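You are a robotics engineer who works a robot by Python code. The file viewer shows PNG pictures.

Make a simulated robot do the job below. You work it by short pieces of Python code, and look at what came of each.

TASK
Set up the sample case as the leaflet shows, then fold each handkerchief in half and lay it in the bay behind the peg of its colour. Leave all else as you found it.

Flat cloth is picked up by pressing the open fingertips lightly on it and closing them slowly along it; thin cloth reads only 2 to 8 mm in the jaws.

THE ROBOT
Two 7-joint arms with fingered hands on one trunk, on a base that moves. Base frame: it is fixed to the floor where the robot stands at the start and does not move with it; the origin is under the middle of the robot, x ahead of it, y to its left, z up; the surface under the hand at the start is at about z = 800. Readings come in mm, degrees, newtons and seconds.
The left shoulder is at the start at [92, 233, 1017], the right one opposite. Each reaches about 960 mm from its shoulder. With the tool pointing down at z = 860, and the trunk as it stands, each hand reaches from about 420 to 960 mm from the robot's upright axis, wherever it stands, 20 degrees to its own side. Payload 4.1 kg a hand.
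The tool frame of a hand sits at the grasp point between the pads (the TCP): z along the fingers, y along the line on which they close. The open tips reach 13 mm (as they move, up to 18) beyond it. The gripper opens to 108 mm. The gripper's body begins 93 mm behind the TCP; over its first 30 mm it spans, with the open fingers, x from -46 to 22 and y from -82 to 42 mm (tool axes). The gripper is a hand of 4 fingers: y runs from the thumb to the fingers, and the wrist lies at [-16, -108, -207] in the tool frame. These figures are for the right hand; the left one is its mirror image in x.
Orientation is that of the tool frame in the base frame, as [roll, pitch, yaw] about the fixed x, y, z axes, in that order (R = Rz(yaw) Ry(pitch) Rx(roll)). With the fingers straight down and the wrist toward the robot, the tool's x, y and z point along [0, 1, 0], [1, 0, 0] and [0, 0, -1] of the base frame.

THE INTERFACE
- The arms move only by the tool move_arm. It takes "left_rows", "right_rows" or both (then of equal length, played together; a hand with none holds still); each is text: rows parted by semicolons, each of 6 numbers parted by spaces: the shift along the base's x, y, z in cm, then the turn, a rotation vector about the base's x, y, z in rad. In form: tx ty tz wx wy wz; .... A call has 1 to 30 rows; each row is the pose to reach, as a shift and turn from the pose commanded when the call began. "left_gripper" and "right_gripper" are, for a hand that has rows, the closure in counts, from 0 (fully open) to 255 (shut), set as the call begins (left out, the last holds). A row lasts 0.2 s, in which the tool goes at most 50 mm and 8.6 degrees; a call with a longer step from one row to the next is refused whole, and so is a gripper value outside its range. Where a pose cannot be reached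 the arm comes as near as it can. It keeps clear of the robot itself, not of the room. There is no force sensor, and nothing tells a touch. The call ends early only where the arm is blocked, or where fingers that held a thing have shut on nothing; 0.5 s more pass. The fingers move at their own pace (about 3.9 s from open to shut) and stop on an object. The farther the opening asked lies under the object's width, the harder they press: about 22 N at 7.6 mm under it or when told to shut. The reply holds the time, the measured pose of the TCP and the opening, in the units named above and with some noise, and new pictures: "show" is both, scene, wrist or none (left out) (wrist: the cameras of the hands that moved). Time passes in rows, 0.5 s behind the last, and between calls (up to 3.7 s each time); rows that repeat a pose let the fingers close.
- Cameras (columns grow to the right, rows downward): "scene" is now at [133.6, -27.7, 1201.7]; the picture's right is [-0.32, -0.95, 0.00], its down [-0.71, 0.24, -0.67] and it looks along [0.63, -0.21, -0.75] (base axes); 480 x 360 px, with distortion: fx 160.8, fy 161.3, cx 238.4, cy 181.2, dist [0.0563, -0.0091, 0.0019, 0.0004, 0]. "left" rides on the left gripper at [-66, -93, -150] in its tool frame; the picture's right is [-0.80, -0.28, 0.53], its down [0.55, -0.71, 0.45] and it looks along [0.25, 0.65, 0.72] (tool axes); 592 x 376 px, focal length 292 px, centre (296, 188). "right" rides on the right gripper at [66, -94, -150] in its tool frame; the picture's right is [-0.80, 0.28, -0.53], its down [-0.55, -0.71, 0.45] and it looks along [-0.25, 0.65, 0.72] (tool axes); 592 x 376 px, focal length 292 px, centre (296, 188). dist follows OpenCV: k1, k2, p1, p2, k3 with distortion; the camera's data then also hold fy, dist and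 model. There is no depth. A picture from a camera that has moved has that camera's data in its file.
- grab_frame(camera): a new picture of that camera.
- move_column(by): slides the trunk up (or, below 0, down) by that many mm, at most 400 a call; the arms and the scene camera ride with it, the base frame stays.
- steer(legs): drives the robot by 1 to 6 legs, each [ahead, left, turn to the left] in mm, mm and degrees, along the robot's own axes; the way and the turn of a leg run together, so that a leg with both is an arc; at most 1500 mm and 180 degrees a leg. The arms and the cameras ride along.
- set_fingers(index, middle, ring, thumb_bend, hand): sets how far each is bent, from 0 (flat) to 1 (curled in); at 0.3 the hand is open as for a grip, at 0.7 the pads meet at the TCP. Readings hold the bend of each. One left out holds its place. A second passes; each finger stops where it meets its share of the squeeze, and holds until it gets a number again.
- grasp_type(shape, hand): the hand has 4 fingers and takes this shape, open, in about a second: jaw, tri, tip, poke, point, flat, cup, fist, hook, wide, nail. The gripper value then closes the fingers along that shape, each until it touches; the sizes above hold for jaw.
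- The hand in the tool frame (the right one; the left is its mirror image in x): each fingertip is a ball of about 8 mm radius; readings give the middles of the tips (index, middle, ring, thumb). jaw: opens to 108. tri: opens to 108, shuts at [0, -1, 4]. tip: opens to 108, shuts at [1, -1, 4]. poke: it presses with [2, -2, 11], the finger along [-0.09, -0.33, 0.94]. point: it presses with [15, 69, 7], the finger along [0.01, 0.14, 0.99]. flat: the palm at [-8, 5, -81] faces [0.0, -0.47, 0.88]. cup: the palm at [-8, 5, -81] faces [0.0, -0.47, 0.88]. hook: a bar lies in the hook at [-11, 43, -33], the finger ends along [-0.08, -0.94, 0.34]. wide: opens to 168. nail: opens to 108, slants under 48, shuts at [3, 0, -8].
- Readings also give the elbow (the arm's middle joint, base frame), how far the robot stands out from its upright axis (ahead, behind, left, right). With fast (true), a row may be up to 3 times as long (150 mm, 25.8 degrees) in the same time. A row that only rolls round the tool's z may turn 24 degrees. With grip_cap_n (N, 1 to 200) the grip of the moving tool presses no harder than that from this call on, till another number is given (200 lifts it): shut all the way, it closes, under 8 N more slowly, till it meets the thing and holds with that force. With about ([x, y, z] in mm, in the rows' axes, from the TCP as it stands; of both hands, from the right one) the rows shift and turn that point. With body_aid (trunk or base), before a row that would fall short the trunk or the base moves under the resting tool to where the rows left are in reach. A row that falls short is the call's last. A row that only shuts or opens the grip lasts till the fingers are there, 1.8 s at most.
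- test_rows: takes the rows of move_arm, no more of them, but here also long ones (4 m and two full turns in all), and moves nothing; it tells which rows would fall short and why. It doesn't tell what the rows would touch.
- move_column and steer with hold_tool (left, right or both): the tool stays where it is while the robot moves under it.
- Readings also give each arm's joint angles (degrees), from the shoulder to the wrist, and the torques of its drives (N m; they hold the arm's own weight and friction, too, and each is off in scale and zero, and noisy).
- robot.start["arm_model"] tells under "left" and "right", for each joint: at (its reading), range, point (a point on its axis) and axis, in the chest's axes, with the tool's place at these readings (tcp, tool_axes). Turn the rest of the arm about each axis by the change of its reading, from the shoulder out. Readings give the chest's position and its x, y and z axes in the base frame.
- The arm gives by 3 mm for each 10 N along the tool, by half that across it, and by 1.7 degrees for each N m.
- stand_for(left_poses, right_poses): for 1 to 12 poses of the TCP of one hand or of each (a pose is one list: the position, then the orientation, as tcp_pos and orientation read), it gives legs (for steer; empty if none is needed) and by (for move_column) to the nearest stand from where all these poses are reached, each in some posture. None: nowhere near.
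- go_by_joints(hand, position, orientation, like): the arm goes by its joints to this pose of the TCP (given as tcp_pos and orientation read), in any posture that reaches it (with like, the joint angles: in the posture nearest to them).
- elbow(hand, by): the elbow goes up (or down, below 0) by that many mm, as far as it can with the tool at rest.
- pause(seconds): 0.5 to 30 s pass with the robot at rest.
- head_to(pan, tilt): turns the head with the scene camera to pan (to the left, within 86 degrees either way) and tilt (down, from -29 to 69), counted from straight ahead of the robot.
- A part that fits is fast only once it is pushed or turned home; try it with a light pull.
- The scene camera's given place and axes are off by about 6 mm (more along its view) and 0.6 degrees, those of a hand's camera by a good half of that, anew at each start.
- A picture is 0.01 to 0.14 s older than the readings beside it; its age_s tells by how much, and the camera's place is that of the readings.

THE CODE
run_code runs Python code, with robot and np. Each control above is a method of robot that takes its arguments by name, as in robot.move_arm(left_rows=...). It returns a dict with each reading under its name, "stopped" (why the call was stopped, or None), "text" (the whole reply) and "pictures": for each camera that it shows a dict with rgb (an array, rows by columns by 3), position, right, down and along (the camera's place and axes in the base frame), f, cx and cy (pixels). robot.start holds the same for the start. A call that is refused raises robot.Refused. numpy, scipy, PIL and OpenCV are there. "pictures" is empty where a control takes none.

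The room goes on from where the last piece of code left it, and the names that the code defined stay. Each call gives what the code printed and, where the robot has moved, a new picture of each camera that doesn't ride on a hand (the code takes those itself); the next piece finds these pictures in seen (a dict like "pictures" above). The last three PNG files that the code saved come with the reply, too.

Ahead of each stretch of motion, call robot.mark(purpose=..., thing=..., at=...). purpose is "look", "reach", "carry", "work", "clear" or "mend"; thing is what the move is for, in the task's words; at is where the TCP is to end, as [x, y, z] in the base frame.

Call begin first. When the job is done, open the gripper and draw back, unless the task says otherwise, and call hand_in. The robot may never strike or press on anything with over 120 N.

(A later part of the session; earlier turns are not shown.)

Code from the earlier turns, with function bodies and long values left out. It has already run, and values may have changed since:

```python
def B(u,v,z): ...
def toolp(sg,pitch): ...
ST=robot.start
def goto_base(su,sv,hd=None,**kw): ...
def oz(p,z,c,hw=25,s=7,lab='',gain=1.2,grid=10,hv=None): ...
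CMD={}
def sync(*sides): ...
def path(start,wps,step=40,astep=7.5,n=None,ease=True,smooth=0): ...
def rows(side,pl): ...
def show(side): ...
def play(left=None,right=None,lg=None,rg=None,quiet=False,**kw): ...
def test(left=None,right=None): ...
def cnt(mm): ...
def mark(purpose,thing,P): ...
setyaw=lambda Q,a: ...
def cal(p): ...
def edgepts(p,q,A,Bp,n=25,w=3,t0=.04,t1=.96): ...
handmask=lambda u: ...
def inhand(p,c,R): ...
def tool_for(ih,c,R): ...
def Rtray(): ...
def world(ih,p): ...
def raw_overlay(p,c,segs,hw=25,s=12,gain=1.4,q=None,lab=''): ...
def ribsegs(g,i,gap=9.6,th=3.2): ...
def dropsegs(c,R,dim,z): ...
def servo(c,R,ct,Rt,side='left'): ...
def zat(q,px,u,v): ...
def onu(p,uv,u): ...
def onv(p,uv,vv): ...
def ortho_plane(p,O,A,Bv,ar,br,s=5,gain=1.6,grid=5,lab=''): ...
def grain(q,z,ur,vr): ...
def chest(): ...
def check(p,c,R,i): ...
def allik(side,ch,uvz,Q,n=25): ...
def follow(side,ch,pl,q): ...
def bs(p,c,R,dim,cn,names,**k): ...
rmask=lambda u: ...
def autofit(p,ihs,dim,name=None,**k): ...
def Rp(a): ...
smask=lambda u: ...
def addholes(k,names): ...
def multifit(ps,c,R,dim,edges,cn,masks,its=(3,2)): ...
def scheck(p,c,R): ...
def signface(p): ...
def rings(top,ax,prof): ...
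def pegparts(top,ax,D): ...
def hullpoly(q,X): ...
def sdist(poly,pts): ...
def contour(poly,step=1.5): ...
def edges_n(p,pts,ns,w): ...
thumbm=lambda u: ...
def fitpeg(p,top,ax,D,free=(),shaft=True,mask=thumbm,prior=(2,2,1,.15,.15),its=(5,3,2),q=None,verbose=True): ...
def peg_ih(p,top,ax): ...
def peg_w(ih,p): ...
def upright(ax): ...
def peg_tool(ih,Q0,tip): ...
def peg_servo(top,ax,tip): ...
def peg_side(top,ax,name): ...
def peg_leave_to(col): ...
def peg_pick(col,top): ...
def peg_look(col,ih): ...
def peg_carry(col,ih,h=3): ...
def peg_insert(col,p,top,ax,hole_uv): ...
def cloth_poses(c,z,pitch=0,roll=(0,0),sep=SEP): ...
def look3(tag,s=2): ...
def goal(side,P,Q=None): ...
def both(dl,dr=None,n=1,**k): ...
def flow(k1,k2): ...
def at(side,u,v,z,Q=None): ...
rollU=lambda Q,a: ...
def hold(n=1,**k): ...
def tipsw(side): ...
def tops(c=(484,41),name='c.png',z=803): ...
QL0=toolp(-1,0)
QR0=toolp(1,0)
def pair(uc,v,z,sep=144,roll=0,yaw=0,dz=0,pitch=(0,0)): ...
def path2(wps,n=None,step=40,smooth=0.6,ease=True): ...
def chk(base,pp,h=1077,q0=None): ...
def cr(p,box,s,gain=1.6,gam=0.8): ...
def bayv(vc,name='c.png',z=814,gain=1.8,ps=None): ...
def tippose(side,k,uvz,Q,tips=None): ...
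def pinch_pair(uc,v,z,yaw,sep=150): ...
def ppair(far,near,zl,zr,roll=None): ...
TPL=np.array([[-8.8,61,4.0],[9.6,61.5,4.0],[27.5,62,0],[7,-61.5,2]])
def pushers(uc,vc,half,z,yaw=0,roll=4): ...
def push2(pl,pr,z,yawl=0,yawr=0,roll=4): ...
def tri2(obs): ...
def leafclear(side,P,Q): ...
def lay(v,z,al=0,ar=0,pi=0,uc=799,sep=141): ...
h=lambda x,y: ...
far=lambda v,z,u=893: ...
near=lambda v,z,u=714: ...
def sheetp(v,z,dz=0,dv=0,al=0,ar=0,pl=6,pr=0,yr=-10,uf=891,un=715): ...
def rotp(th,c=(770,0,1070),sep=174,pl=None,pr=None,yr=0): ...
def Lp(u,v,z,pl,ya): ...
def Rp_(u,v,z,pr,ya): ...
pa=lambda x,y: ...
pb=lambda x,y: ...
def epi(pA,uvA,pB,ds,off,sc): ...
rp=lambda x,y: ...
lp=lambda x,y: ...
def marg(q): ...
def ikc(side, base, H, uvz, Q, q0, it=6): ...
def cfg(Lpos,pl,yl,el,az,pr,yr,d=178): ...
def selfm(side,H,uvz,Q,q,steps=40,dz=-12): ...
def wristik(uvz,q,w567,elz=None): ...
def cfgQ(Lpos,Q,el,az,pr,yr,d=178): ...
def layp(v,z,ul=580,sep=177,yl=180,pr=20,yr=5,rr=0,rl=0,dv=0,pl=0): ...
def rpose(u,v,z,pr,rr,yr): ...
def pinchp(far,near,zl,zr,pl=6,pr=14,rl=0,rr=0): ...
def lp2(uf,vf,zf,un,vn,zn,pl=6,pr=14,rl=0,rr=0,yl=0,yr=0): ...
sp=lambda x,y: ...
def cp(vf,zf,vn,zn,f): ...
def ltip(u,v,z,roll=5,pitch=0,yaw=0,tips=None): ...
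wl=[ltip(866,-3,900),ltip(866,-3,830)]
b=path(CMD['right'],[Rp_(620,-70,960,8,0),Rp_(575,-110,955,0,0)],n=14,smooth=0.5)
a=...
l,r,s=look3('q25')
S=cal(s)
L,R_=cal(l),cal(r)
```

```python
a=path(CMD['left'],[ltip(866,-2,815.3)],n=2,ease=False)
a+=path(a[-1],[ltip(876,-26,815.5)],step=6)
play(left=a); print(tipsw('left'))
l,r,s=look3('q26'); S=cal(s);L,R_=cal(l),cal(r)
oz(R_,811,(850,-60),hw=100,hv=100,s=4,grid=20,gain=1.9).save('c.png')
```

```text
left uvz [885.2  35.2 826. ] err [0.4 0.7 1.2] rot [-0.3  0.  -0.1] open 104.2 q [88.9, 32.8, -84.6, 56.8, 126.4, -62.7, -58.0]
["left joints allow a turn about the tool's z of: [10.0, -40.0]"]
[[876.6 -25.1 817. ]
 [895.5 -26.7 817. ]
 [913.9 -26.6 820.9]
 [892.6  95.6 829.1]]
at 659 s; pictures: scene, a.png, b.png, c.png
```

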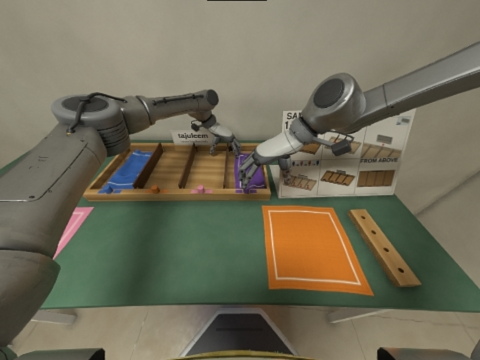

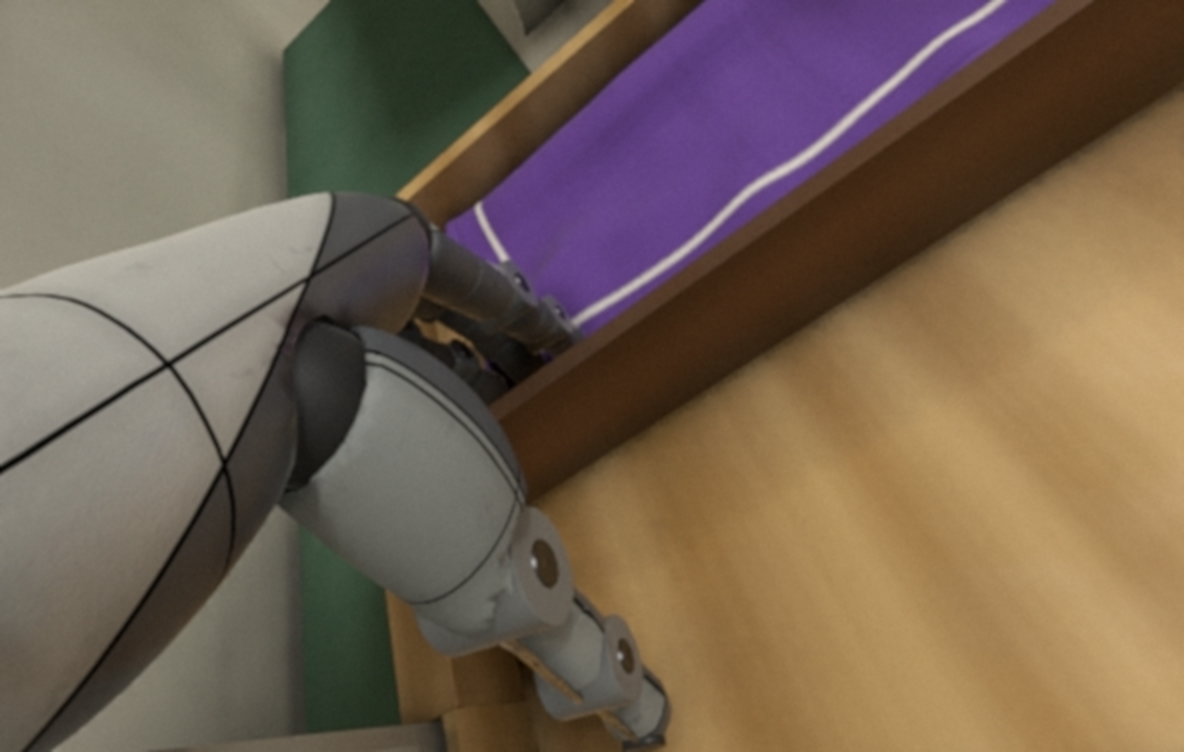

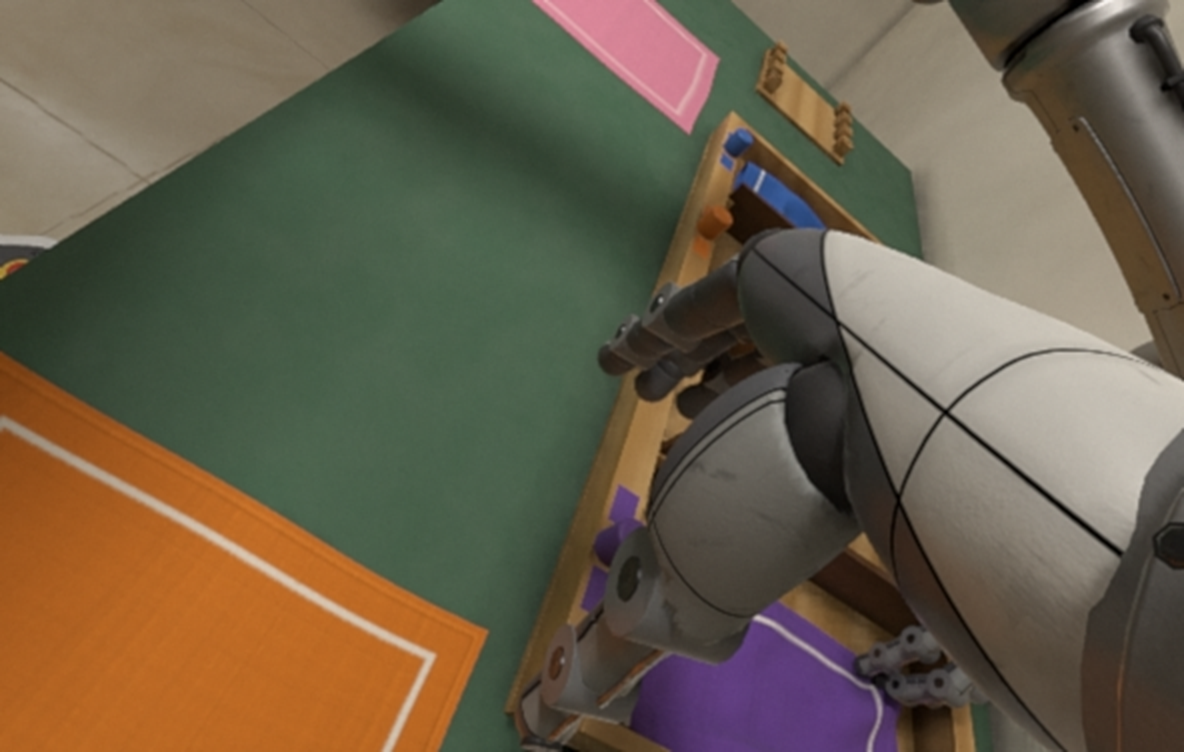

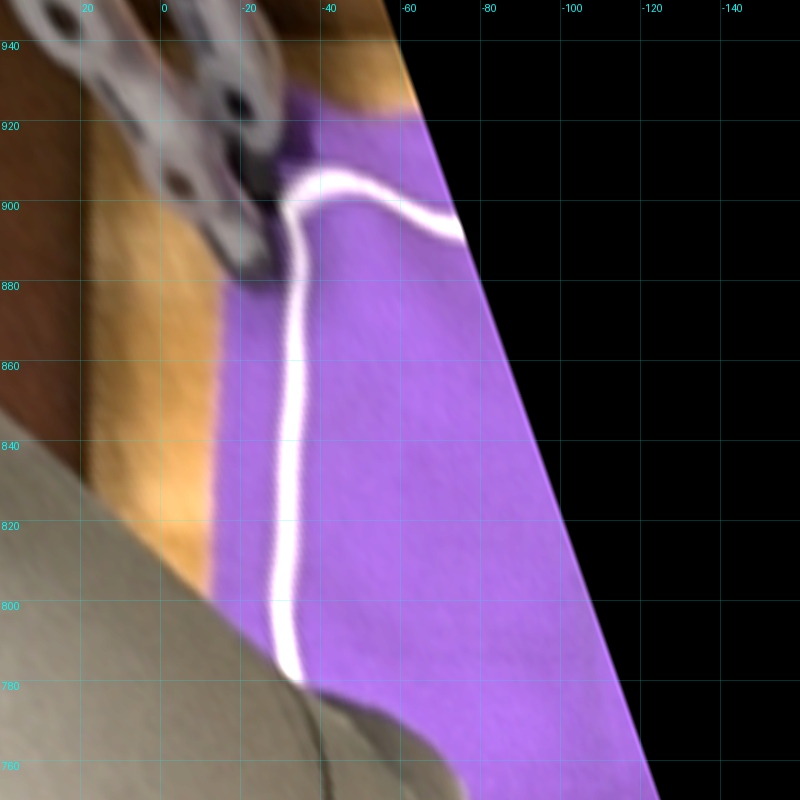

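```python
mark('clear','purple handkerchief',B(890,-50,940))
a=path(CMD['left'],[ltip(876,-26,885),lp2(890,-52,945,0,0,0,pl=6,rl=-5)[0]],step=25,smooth=0.5)
play(left=a)
l,r,s=look3('q27'); S=cal(s);L,R_=cal(l),cal(r)
oz(L,811,(810,-60),hw=140,hv=110,s=3,grid=20,gain=1.9).save('c.png')
```

```text
left uvz [890.  -52.4 944.6] err [ 0.  -0.4 -0.4] rot [ 0.3 -0.  -0.1] open 104.5 q [96.5, 33.1, -80.2, 61.0, 129.3, -57.4, -52.9]
["left joints allow a turn about the tool's z of: [20.0, -60.0]"]
at 661 s; pictures: scene, a.png, b.png, c.png
```

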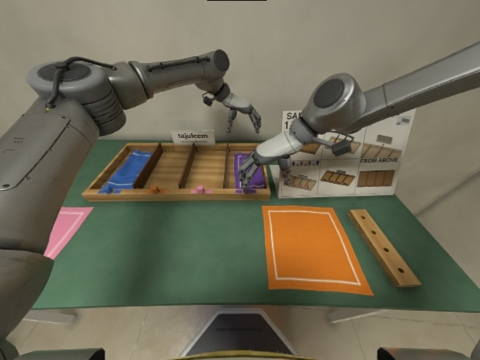

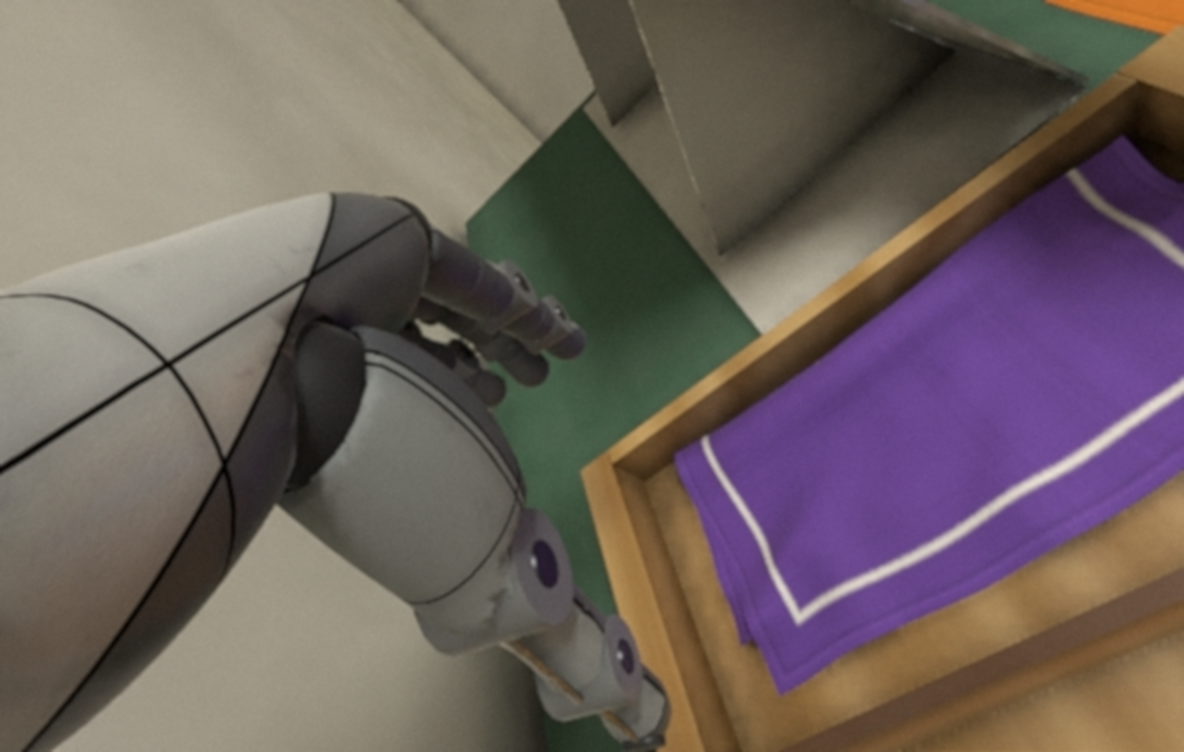

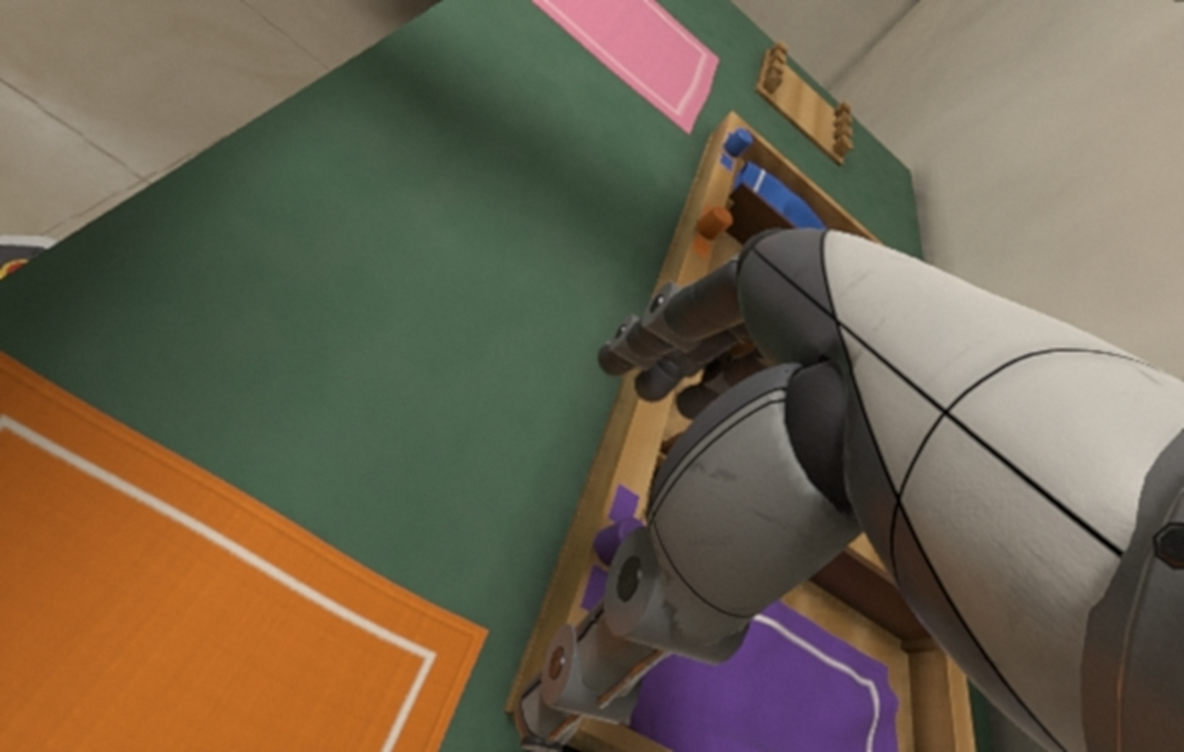

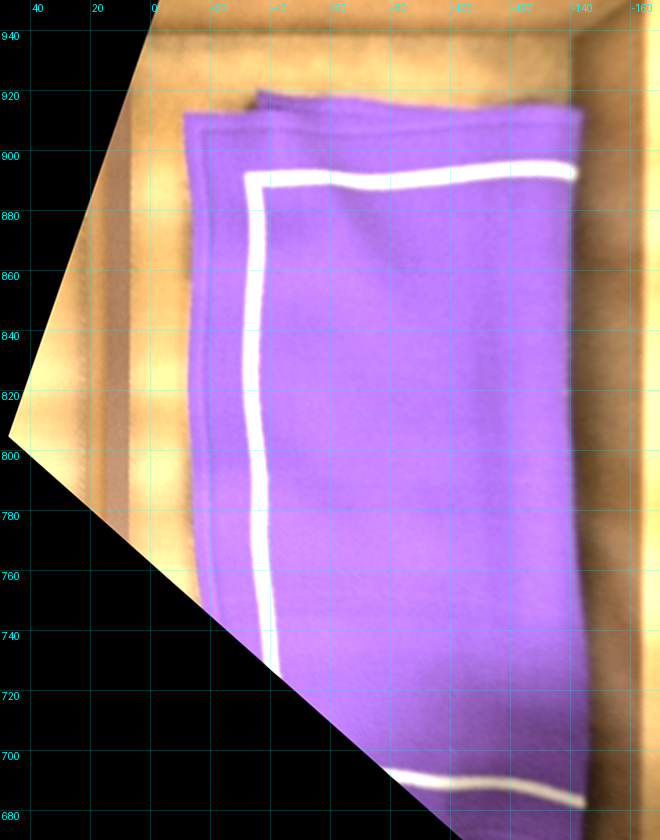

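```python
mark('mend','purple handkerchief',ltip(885,-30,815)[0])
a=path(CMD['left'],[ltip(880,-17,895),ltip(880,-17,824)],step=25,smooth=0.5)
a+=path(a[-1],[ltip(880,-17,815.3)],n=2,ease=False)
a+=path(a[-1],[ltip(885,-30,815.5)],step=5)
a+=path(a[-1],[ltip(885,-30,830),ltip(850,-56,832),ltip(845,-58,817)],step=14,smooth=0.3)
a+=path(a[-1],[ltip(845,-45,817)],step=6)
print(len(a)); t=robot.test_rows(left_rows=rows('left',a[:30]))['text']; print(t[:200])
```

```text
27
every row is in reach
left fingertips at the last pose, as now bent (base frame): [[773.0, -345.0, 816.0], [790.0, -351.0, 815.0], [807.0, -359.0, 819.0], [831.0, -237.0, 829.0]]
at 661 s; pictures: scene
```

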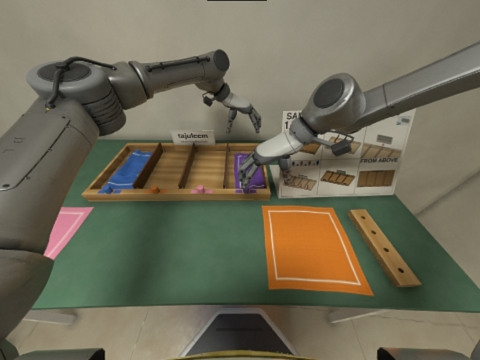

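```python
a=path(CMD['left'],[ltip(880,-17,895),ltip(880,-17,824)],step=25,smooth=0.5)
a+=path(a[-1],[ltip(880,-17,815.3)],n=2,ease=False)
a+=path(a[-1],[ltip(885,-30,815.5)],step=5)
a+=path(a[-1],[ltip(885,-30,870),ltip(875,-85,905,roll=0)],step=25,smooth=0.5)
play(left=a)
l,r,s=look3('q28'); S=cal(s);L,R_=cal(l),cal(r)
oz(L,811,(810,-60),hw=140,hv=110,s=3,grid=20,gain=1.9).save('c.png')
```

```text
left uvz [883.9 -23.9 908.3] err [ 0.1  0.1 -0.7] rot [ 0.2  0.1 -0.2] open 104.5 q [94.0, 30.7, -79.8, 55.3, 128.2, -65.6, -53.5]
["left joints allow a turn about the tool's z of: [10.0, -60.0]"]
at 666 s; pictures: scene, a.png, b.png, c.png
```

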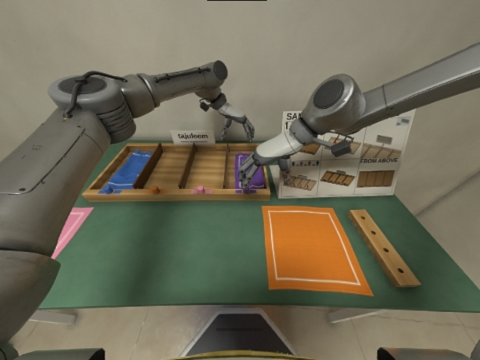

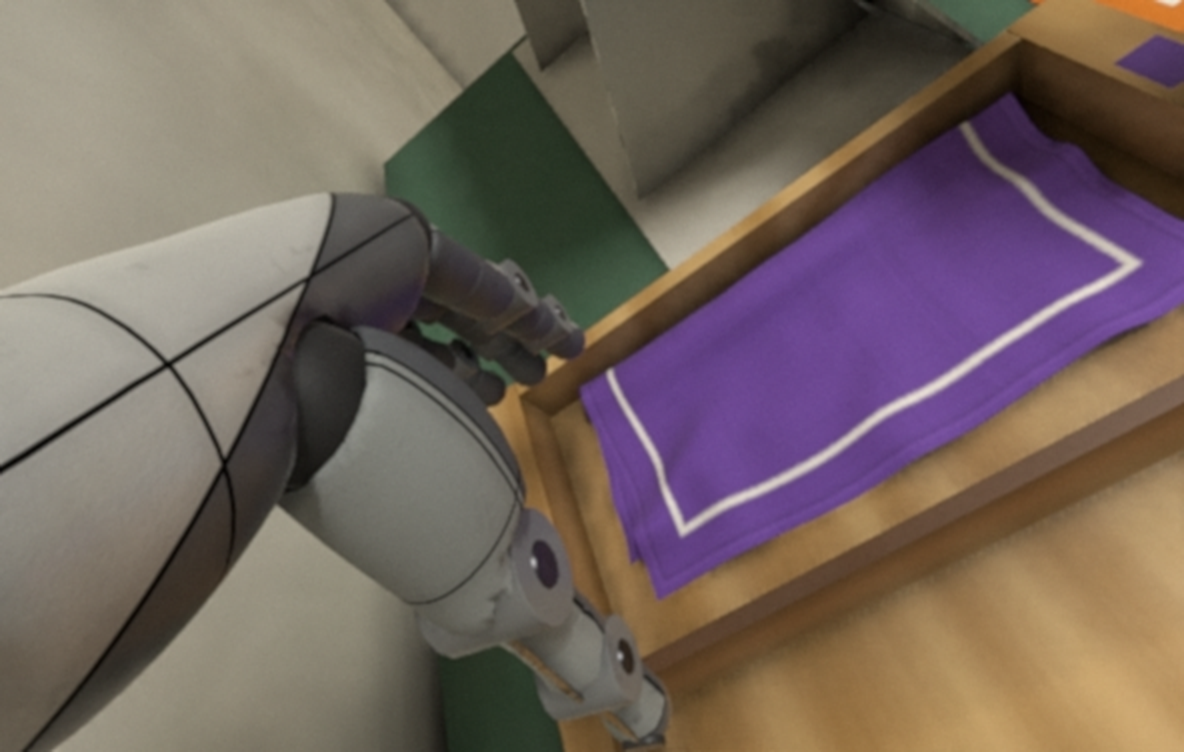

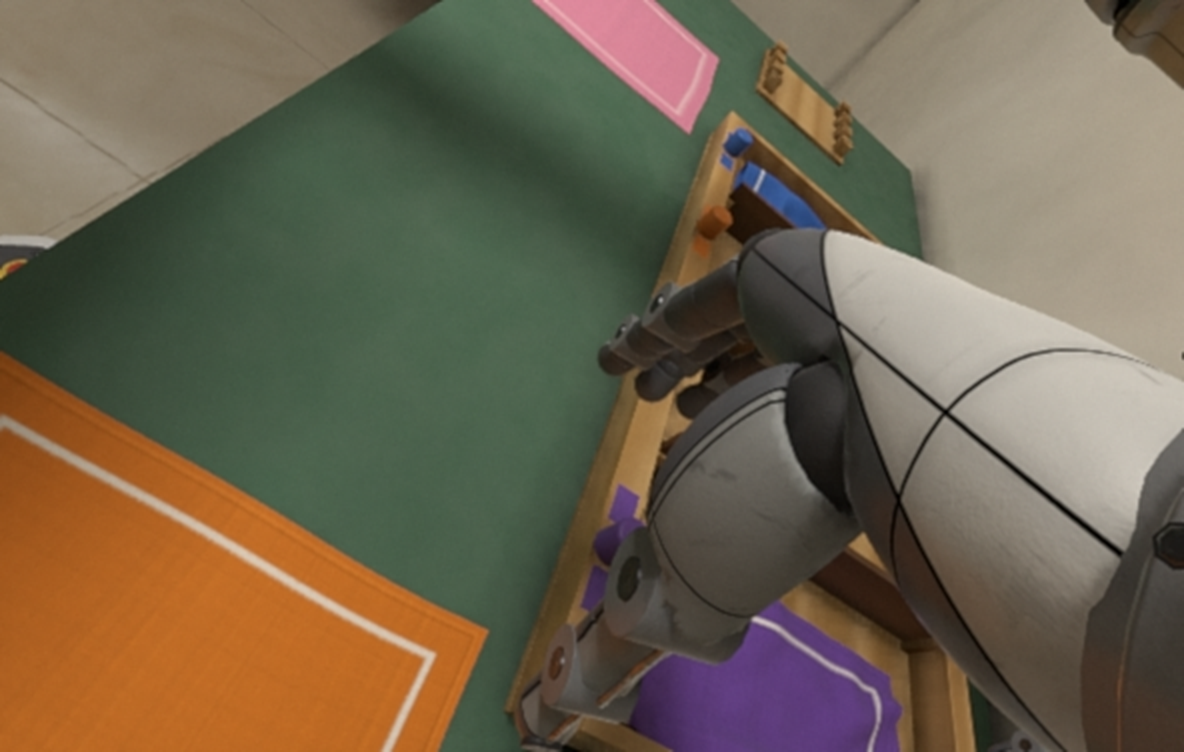

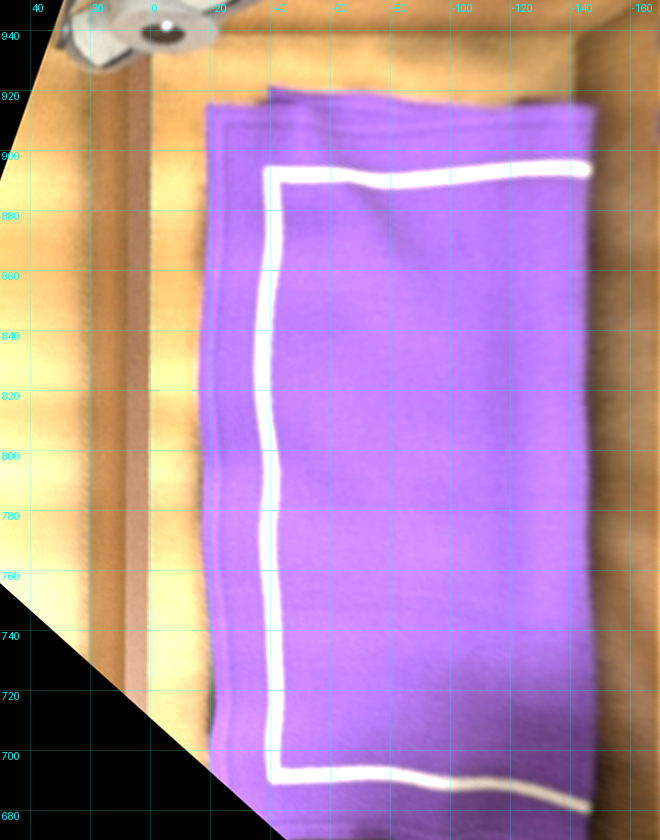

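```python
mark('reach','orange handkerchief',B(395,-133,900))
W=[(Lp(740,-10,935,0,0),Rp_(560,-150,945,0,0)),(Lp(575,0,915,0,0),Rp_(560,-190,915,0,0))]
a,b=path2(W,step=38)
t=robot.test_rows(left_rows=rows('left',a),right_rows=rows('right',b))['text']; print(len(a),t[:200],min(min(leafclear('right',*x)) for x in b))
if t.startswith('every'):
    play(left=a,right=b,rg=cnt(60))
    goto_base(-28,-170); sync(); show('left'); show('right')
l,r,s=look3('o1'); S=cal(s);L,R_=cal(l),cal(r)
print(ST['right_fingertips'])
oz(S,803,(480,-280),hw=160,hv=200,s=3,grid=20).save('c.png')
oz(L,803,(480,-280),hw=160,hv=200,s=3,grid=20,gain=1.4).save('a.png')
oz(R_,803,(480,-280),hw=160,hv=200,s=3,grid=20,gain=1.4).save('b.png')
```

```text
10 every row is in reach
left fingertips at the last pose, as now bent (base frame): [[507.0, -260.0, 910.0], [524.0, -268.0, 910.0], [541.0, -274.0, 913.0], [565.0, -152.0, 912.0]]
right fingertips at t 114
left uvz [575.2   0.2 915.8] err [0.2 0.2 0.8] rot [ 0.2 -0.  -0.1] open 104.5 q [115.4, 61.0, -108.7, 137.3, 103.7, -22.4, -2.2]
right uvz [ 560.3 -190.2  914.7] err [ 0.3 -0.2 -0.3] rot [ 0.3 -0.  -0.1] open 60.1 q [113.7, 78.8, -126.2, 123.9, -37.2, 32.3, 113.3]
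["left joints allow a turn about the tool's z of: [200.0, 0.0]", "right joints allow a turn about the tool's z of: [30.0, -320.0]"]
base [ -31.9 -169.1] -20.5
left uvz [ 423.2 -128.4  913.6] err [0. 0. 0.] rot [0. 0. 0.] open 104.5 q [115.1, 61.0, -108.6, 137.1, 104.0, -22.6, -2.6]
right uvz [ 410.6 -318.7  913.8] err [0. 0. 0.] rot [0. 0. 0.] open 60.1 q [113.6, 78.5, -126.1, 123.7, -37.0, 32.3, 113.3]
[[9.2, 36.3, 4.3], [-10.3, 38.3, 3.5], [-28.1, 37.3, 0.1], [-4.2, -37.9, 2.9]]
at 670 s; pictures: scene, c.png, a.png, b.png
```

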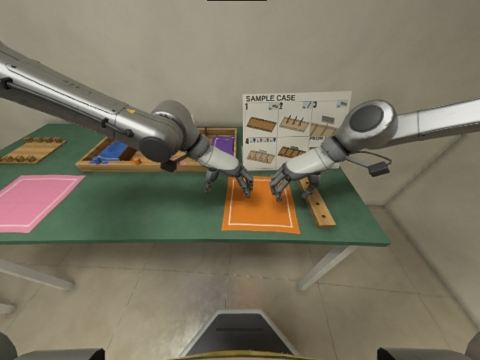

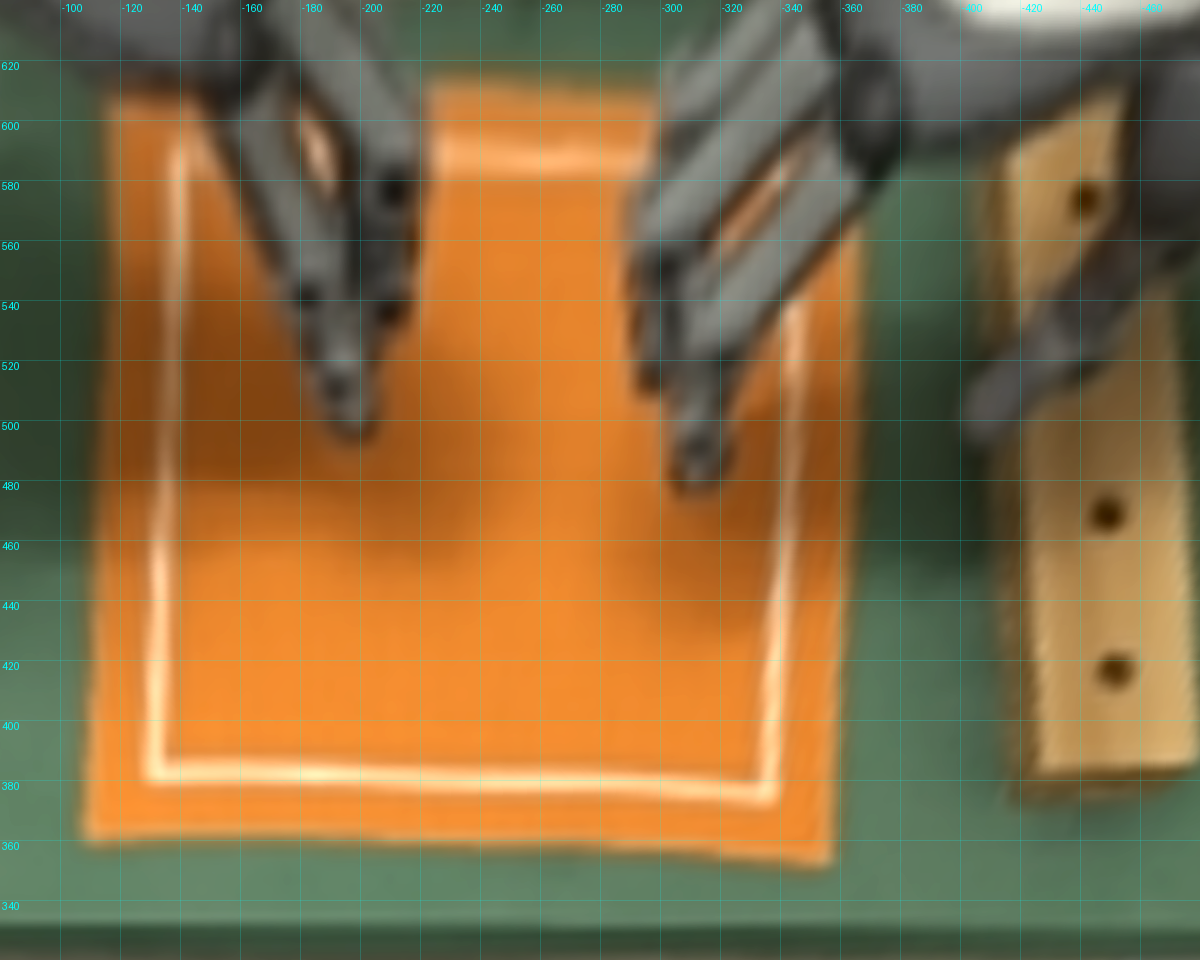

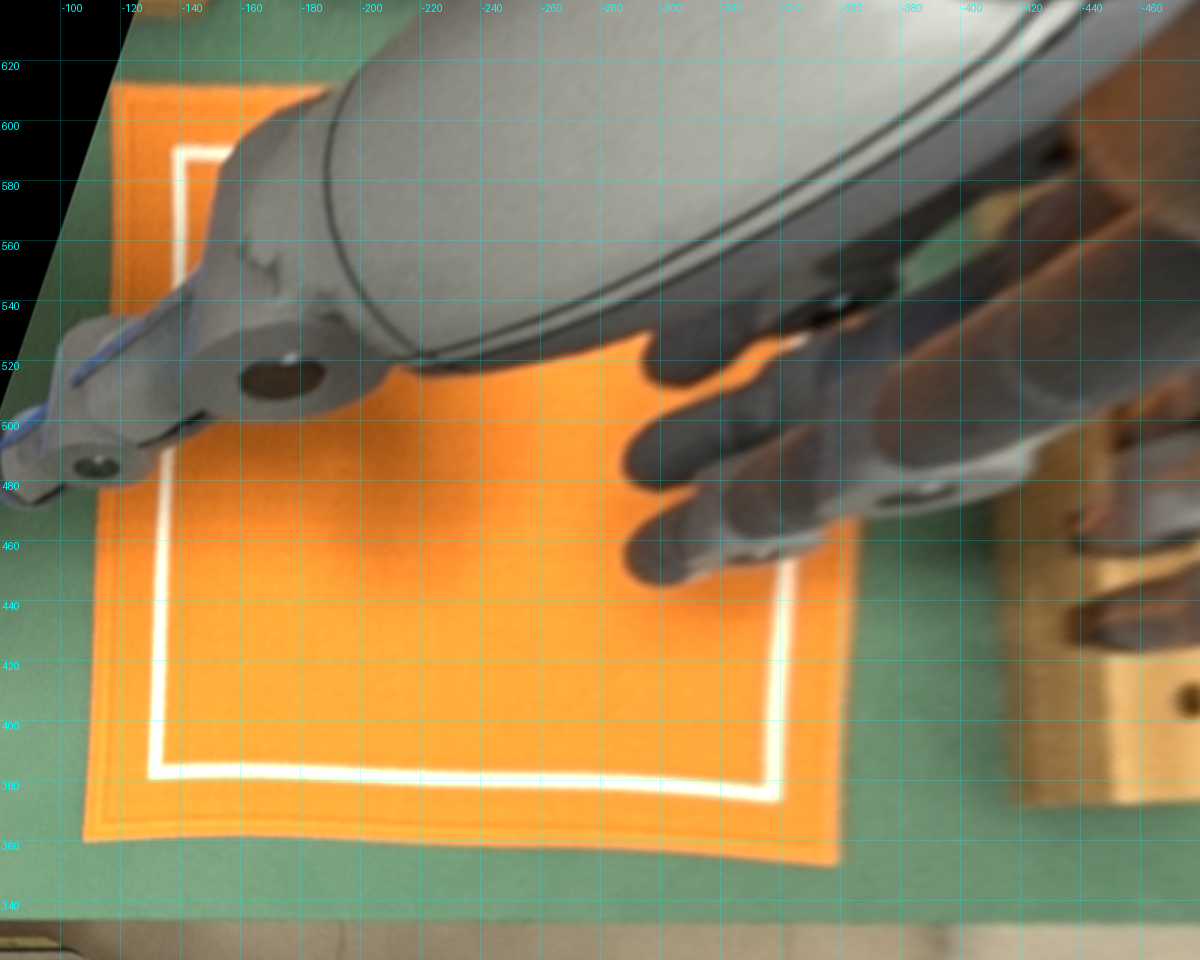

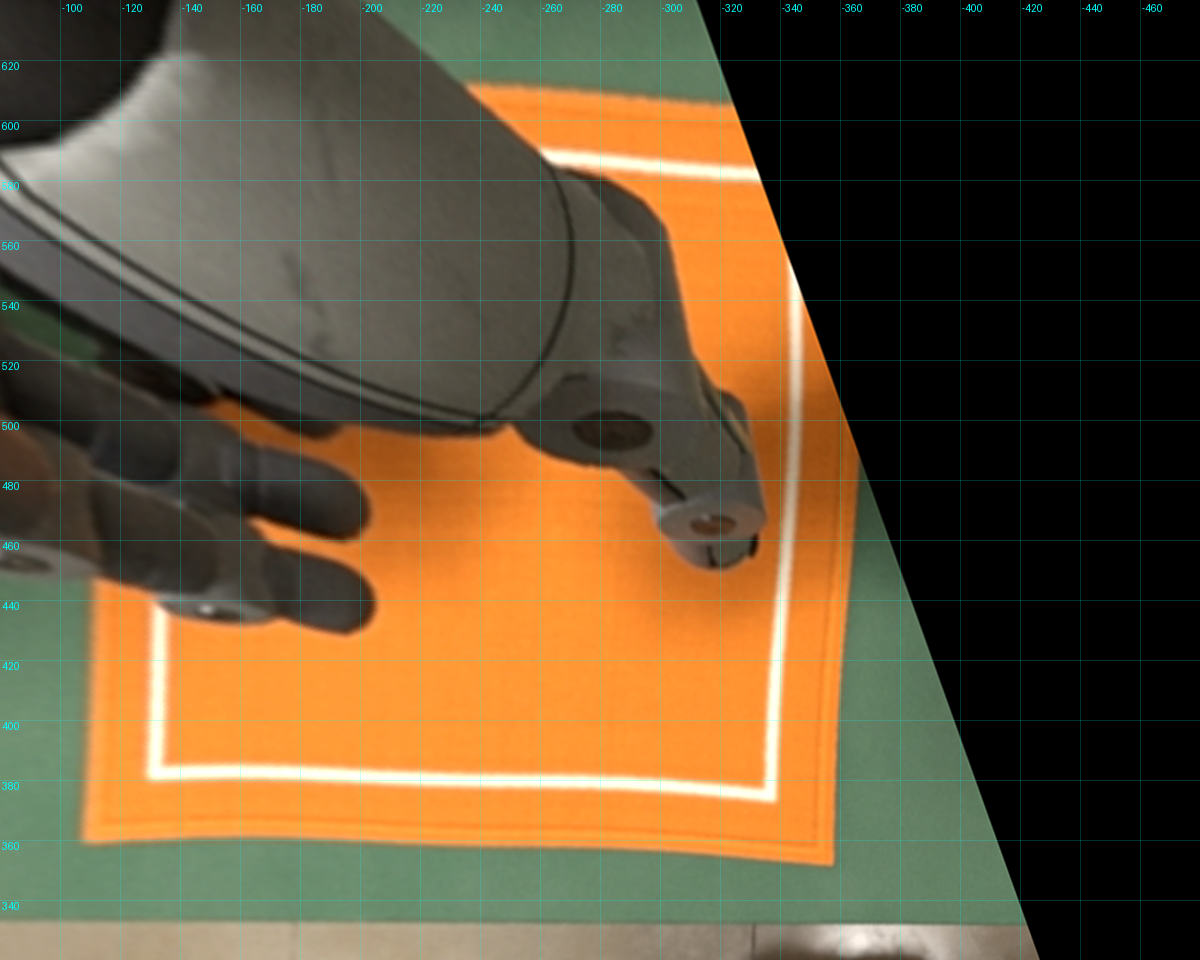

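```python
TPR75=np.array([[9.1,44.6,4.2],[-10,46,3.7],[-27.9,45.6,0.1],[-5.1,-45.8,2.6]])
def pushers2(uc,vc,half,z,yaw,tr=TPR75,rr=3.6,rl=2.5,tl=None):
    d=np.array([np.cos(np.radians(yaw)),np.sin(np.radians(yaw))]); n=np.array([-d[1],d[0]])
    c=np.array([uc,vc])-9*d; hh=half if np.ndim(half) else (half,half)
    return (tippose('left',0,(*(c+hh[0]*n),z),setyaw(rollU(QL0,rl),yaw),TPL if tl is None else tl),tippose('right',0,(*(c-hh[1]*n),z),setyaw(rollU(QR0,-rr),yaw),tr))
def seq(*parts):
    sv=dict(CMD); A=[];Bb=[]
    for W,kw in parts:
        a,b=path2(W,**kw); A+=a;Bb+=b; CMD['left'],CMD['right']=a[-1],b[-1]
    CMD.update(sv); return A,Bb
def tplay(a,b,**k):
    t=robot.test_rows(left_rows=rows('left',a),right_rows=rows('right',b))['text']
    if t.startswith('every'): print(len(a),'rows'); return play(left=a,right=b,**k)
    print(t[:600]); raise RuntimeError('not in reach')
ya=-2.5; VB=-0.9   # both hands read about 0.9 mm to the left of the aim
mark('work','orange handkerchief',pushers2(392,-234.5,24,806.8,ya)[0][0])
a,b=seq(([pushers2(392,-234.5+VB,46,818,ya),pushers2(392,-234.5+VB,46,806.8,ya)],dict(step=22,smooth=0)),([pushers2(392,-234.5+VB,24.5,806.8,ya)],dict(step=6,smooth=0)))
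tplay(a,b,rg=cnt(75))
print(tipsw('left')[:2],tipsw('right'))
l,r,s=look3('o2'); S=cal(s);L,R_=cal(l),cal(r)
oz(S,803,(480,-240),hw=160,hv=170,s=3,grid=20).save('c.png')
```

```text
13 rows
left uvz [ 392.7 -151.6  815.1] err [-2.8 -1.4  1.6] rot [-0.1 -0.2  0.1] open 104.5 q [99.1, 53.0, -111.1, 138.3, 62.8, -24.0, 23.6]
right uvz [ 386.5 -305.6  815.8] err [-2.6 -1.5  2. ] rot [ 0.3 -0.1  0. ] open 74.7 q [105.5, 69.0, -129.6, 125.4, -54.3, 17.1, 128.3]
["left joints allow a turn about the tool's z of: [0.0, -30.0]", "right joints allow a turn about the tool's z of: [10.0, -360.0]"]
[[ 381.7 -211.8  808.5]
 [ 400.3 -214.2  808.9]] [[ 381.1 -260.5  808.8]
 [ 397.7 -262.1  809.4]
 [ 416.  -261.8  814. ]
 [ 389.4 -351.5  814.9]]
at 673 s; pictures: scene, a.png, b.png, c.png
```

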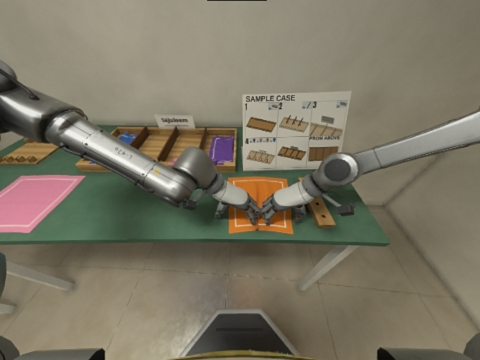

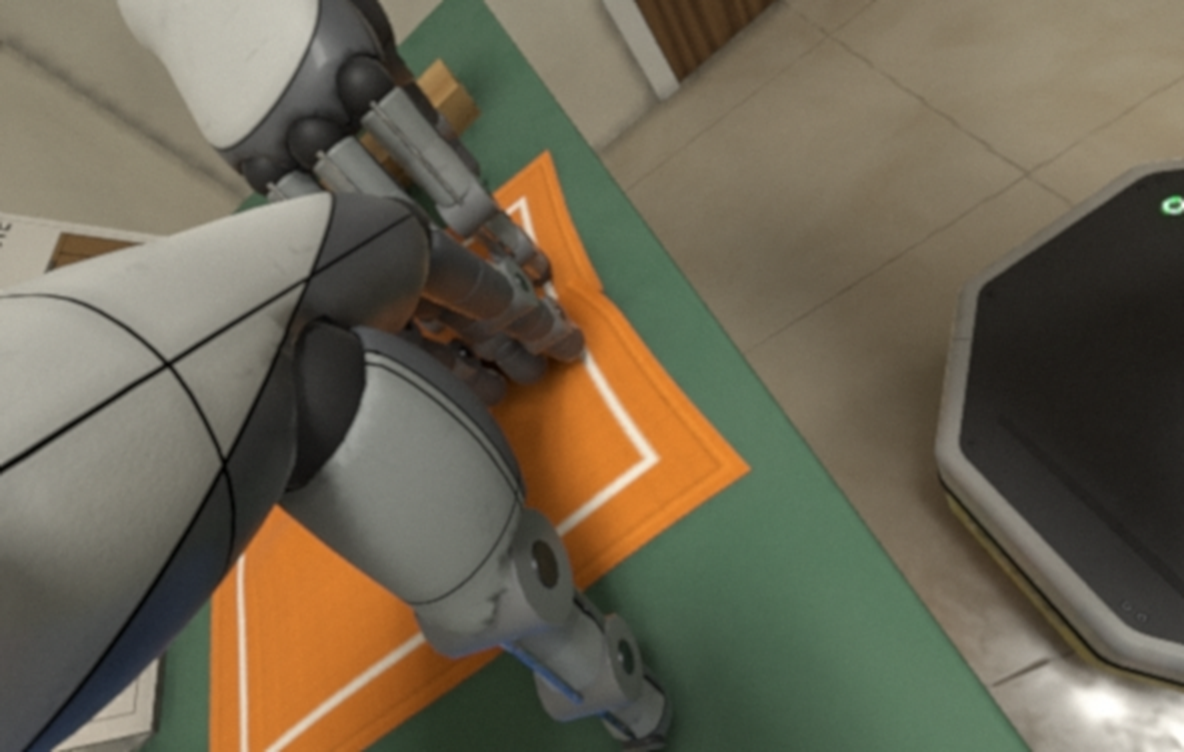

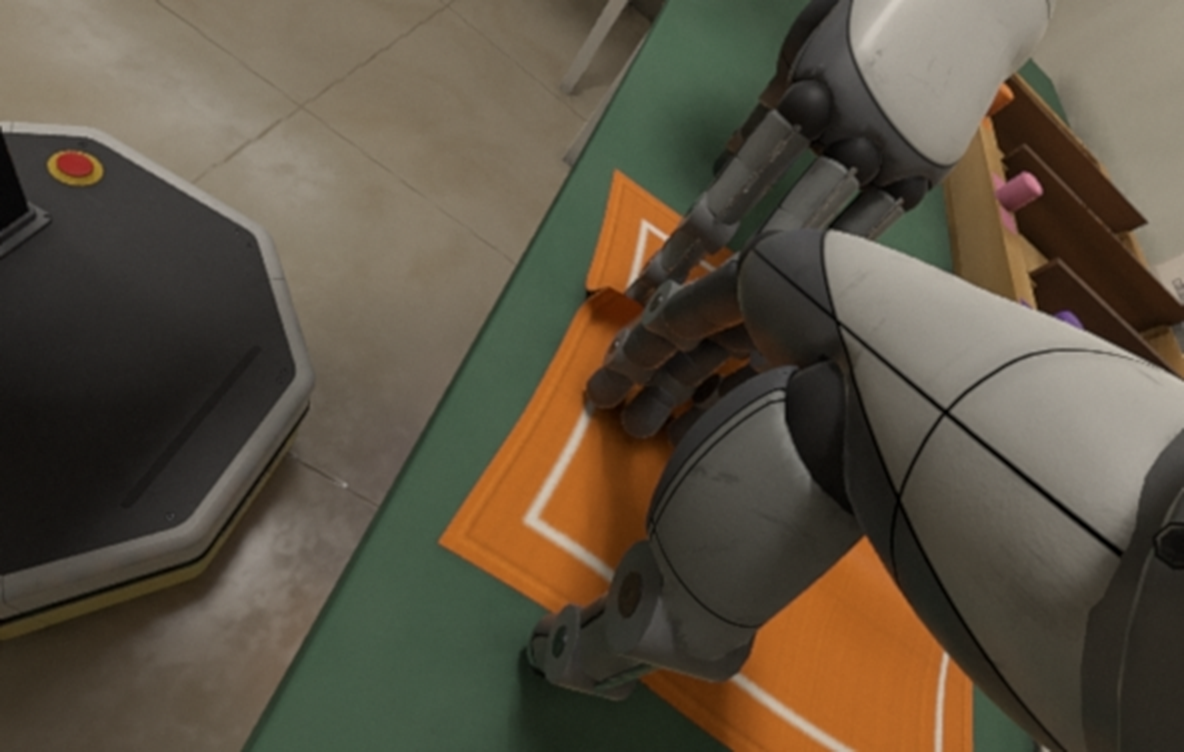

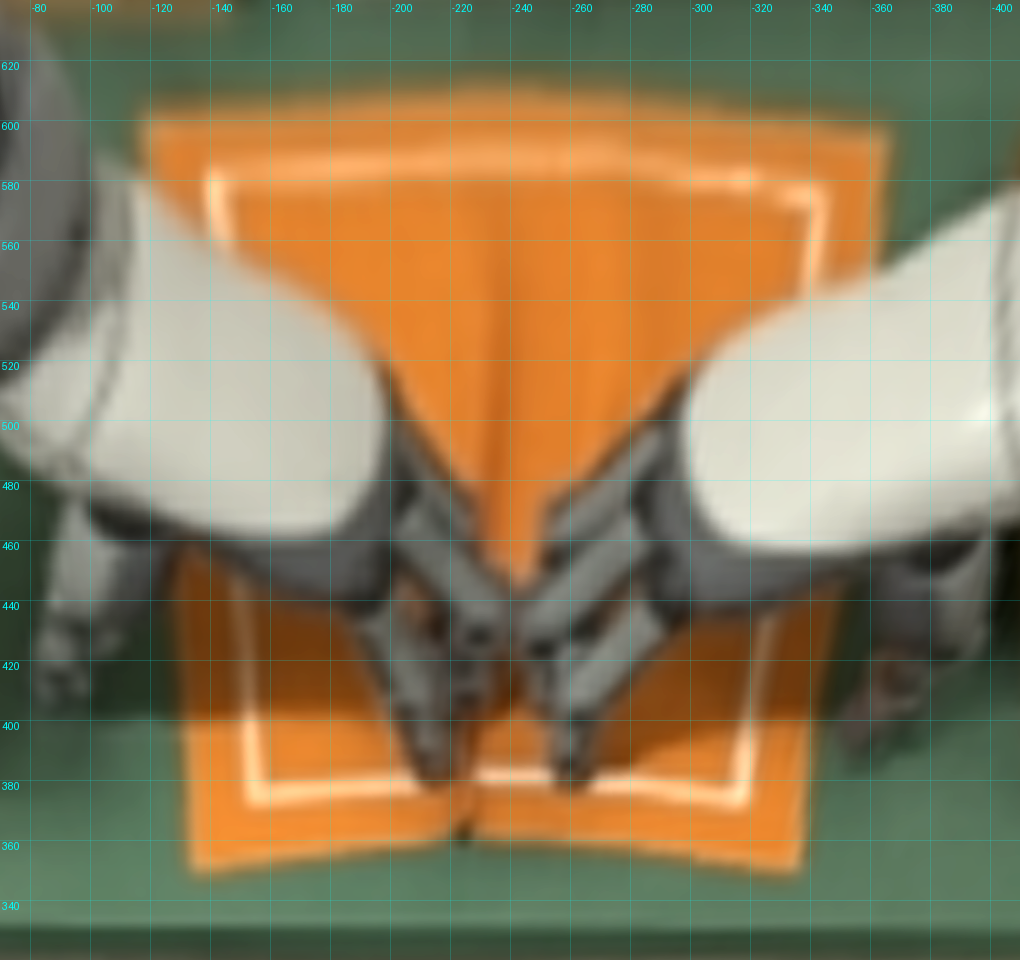

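```python
for s_ in ('left','right'): CMD[s_]=(CMD[s_][0]+B(-2.6,-1.5,0)-B(0,0,0),CMD[s_][1])
def pin2(far,near,zl,zr): return pinchp(far,near,zl,zr,pl=-3,pr=-3,rl=0.3,rr=-0.3)
FAR,NEAR=(583,-242.5),(386,-236)
mark('reach','orange handkerchief',B(*FAR,811))
a,b=seq(([pushers2(390,-236,28,838,ya)],dict(step=15,ease=False)))
tplay(a,b,quiet=True)
mid=((B(530,-175,862),setyaw(toolp(-1,-1),ya)),(B(385,-290,856),setyaw(toolp(1,-1),ya)))
a,b=seq(([mid,pin2(FAR,NEAR,845,850)],dict(step=25)))
tplay(a,b,lg=cnt(56),rg=cnt(33))
l,r,s=look3('o3'); S=cal(s);L,R_=cal(l),cal(r)
oz(S,803,(480,-240),hw=160,hv=170,s=3,grid=20).save('c.png')
oz(L,803,(540,-240),hw=100,hv=140,s=4,grid=20,gain=1.4).save('a.png')
oz(R_,803,(420,-240),hw=100,hv=140,s=4,grid=20,gain=1.4).save('b.png')
```

```text
3 rows
["left joints allow a turn about the tool's z of: [0.0, -20.0]", "right joints allow a turn about the tool's z of: [10.0, -280.0]"]
11 rows
left uvz [ 583.3 -243.   845.1] err [ 0.3 -0.5  0.1] rot [ 0.1 -0.1 -0.2] open 56.1 q [97.6, 34.6, -92.7, 92.0, 122.8, -40.1, -30.2]
right uvz [ 386.5 -236.7  850.8] err [ 0.5 -0.7  0.8] rot [0.  0.  0.1] open 32.9 q [108.0, 62.0, -124.2, 124.5, -46.8, 17.1, 132.1]
["left joints allow a turn about the tool's z of: [90.0, -30.0]", "right joints allow a turn about the tool's z of: [20.0, -90.0]"]
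at 678 s; pictures: scene, c.png, a.png, b.png
```

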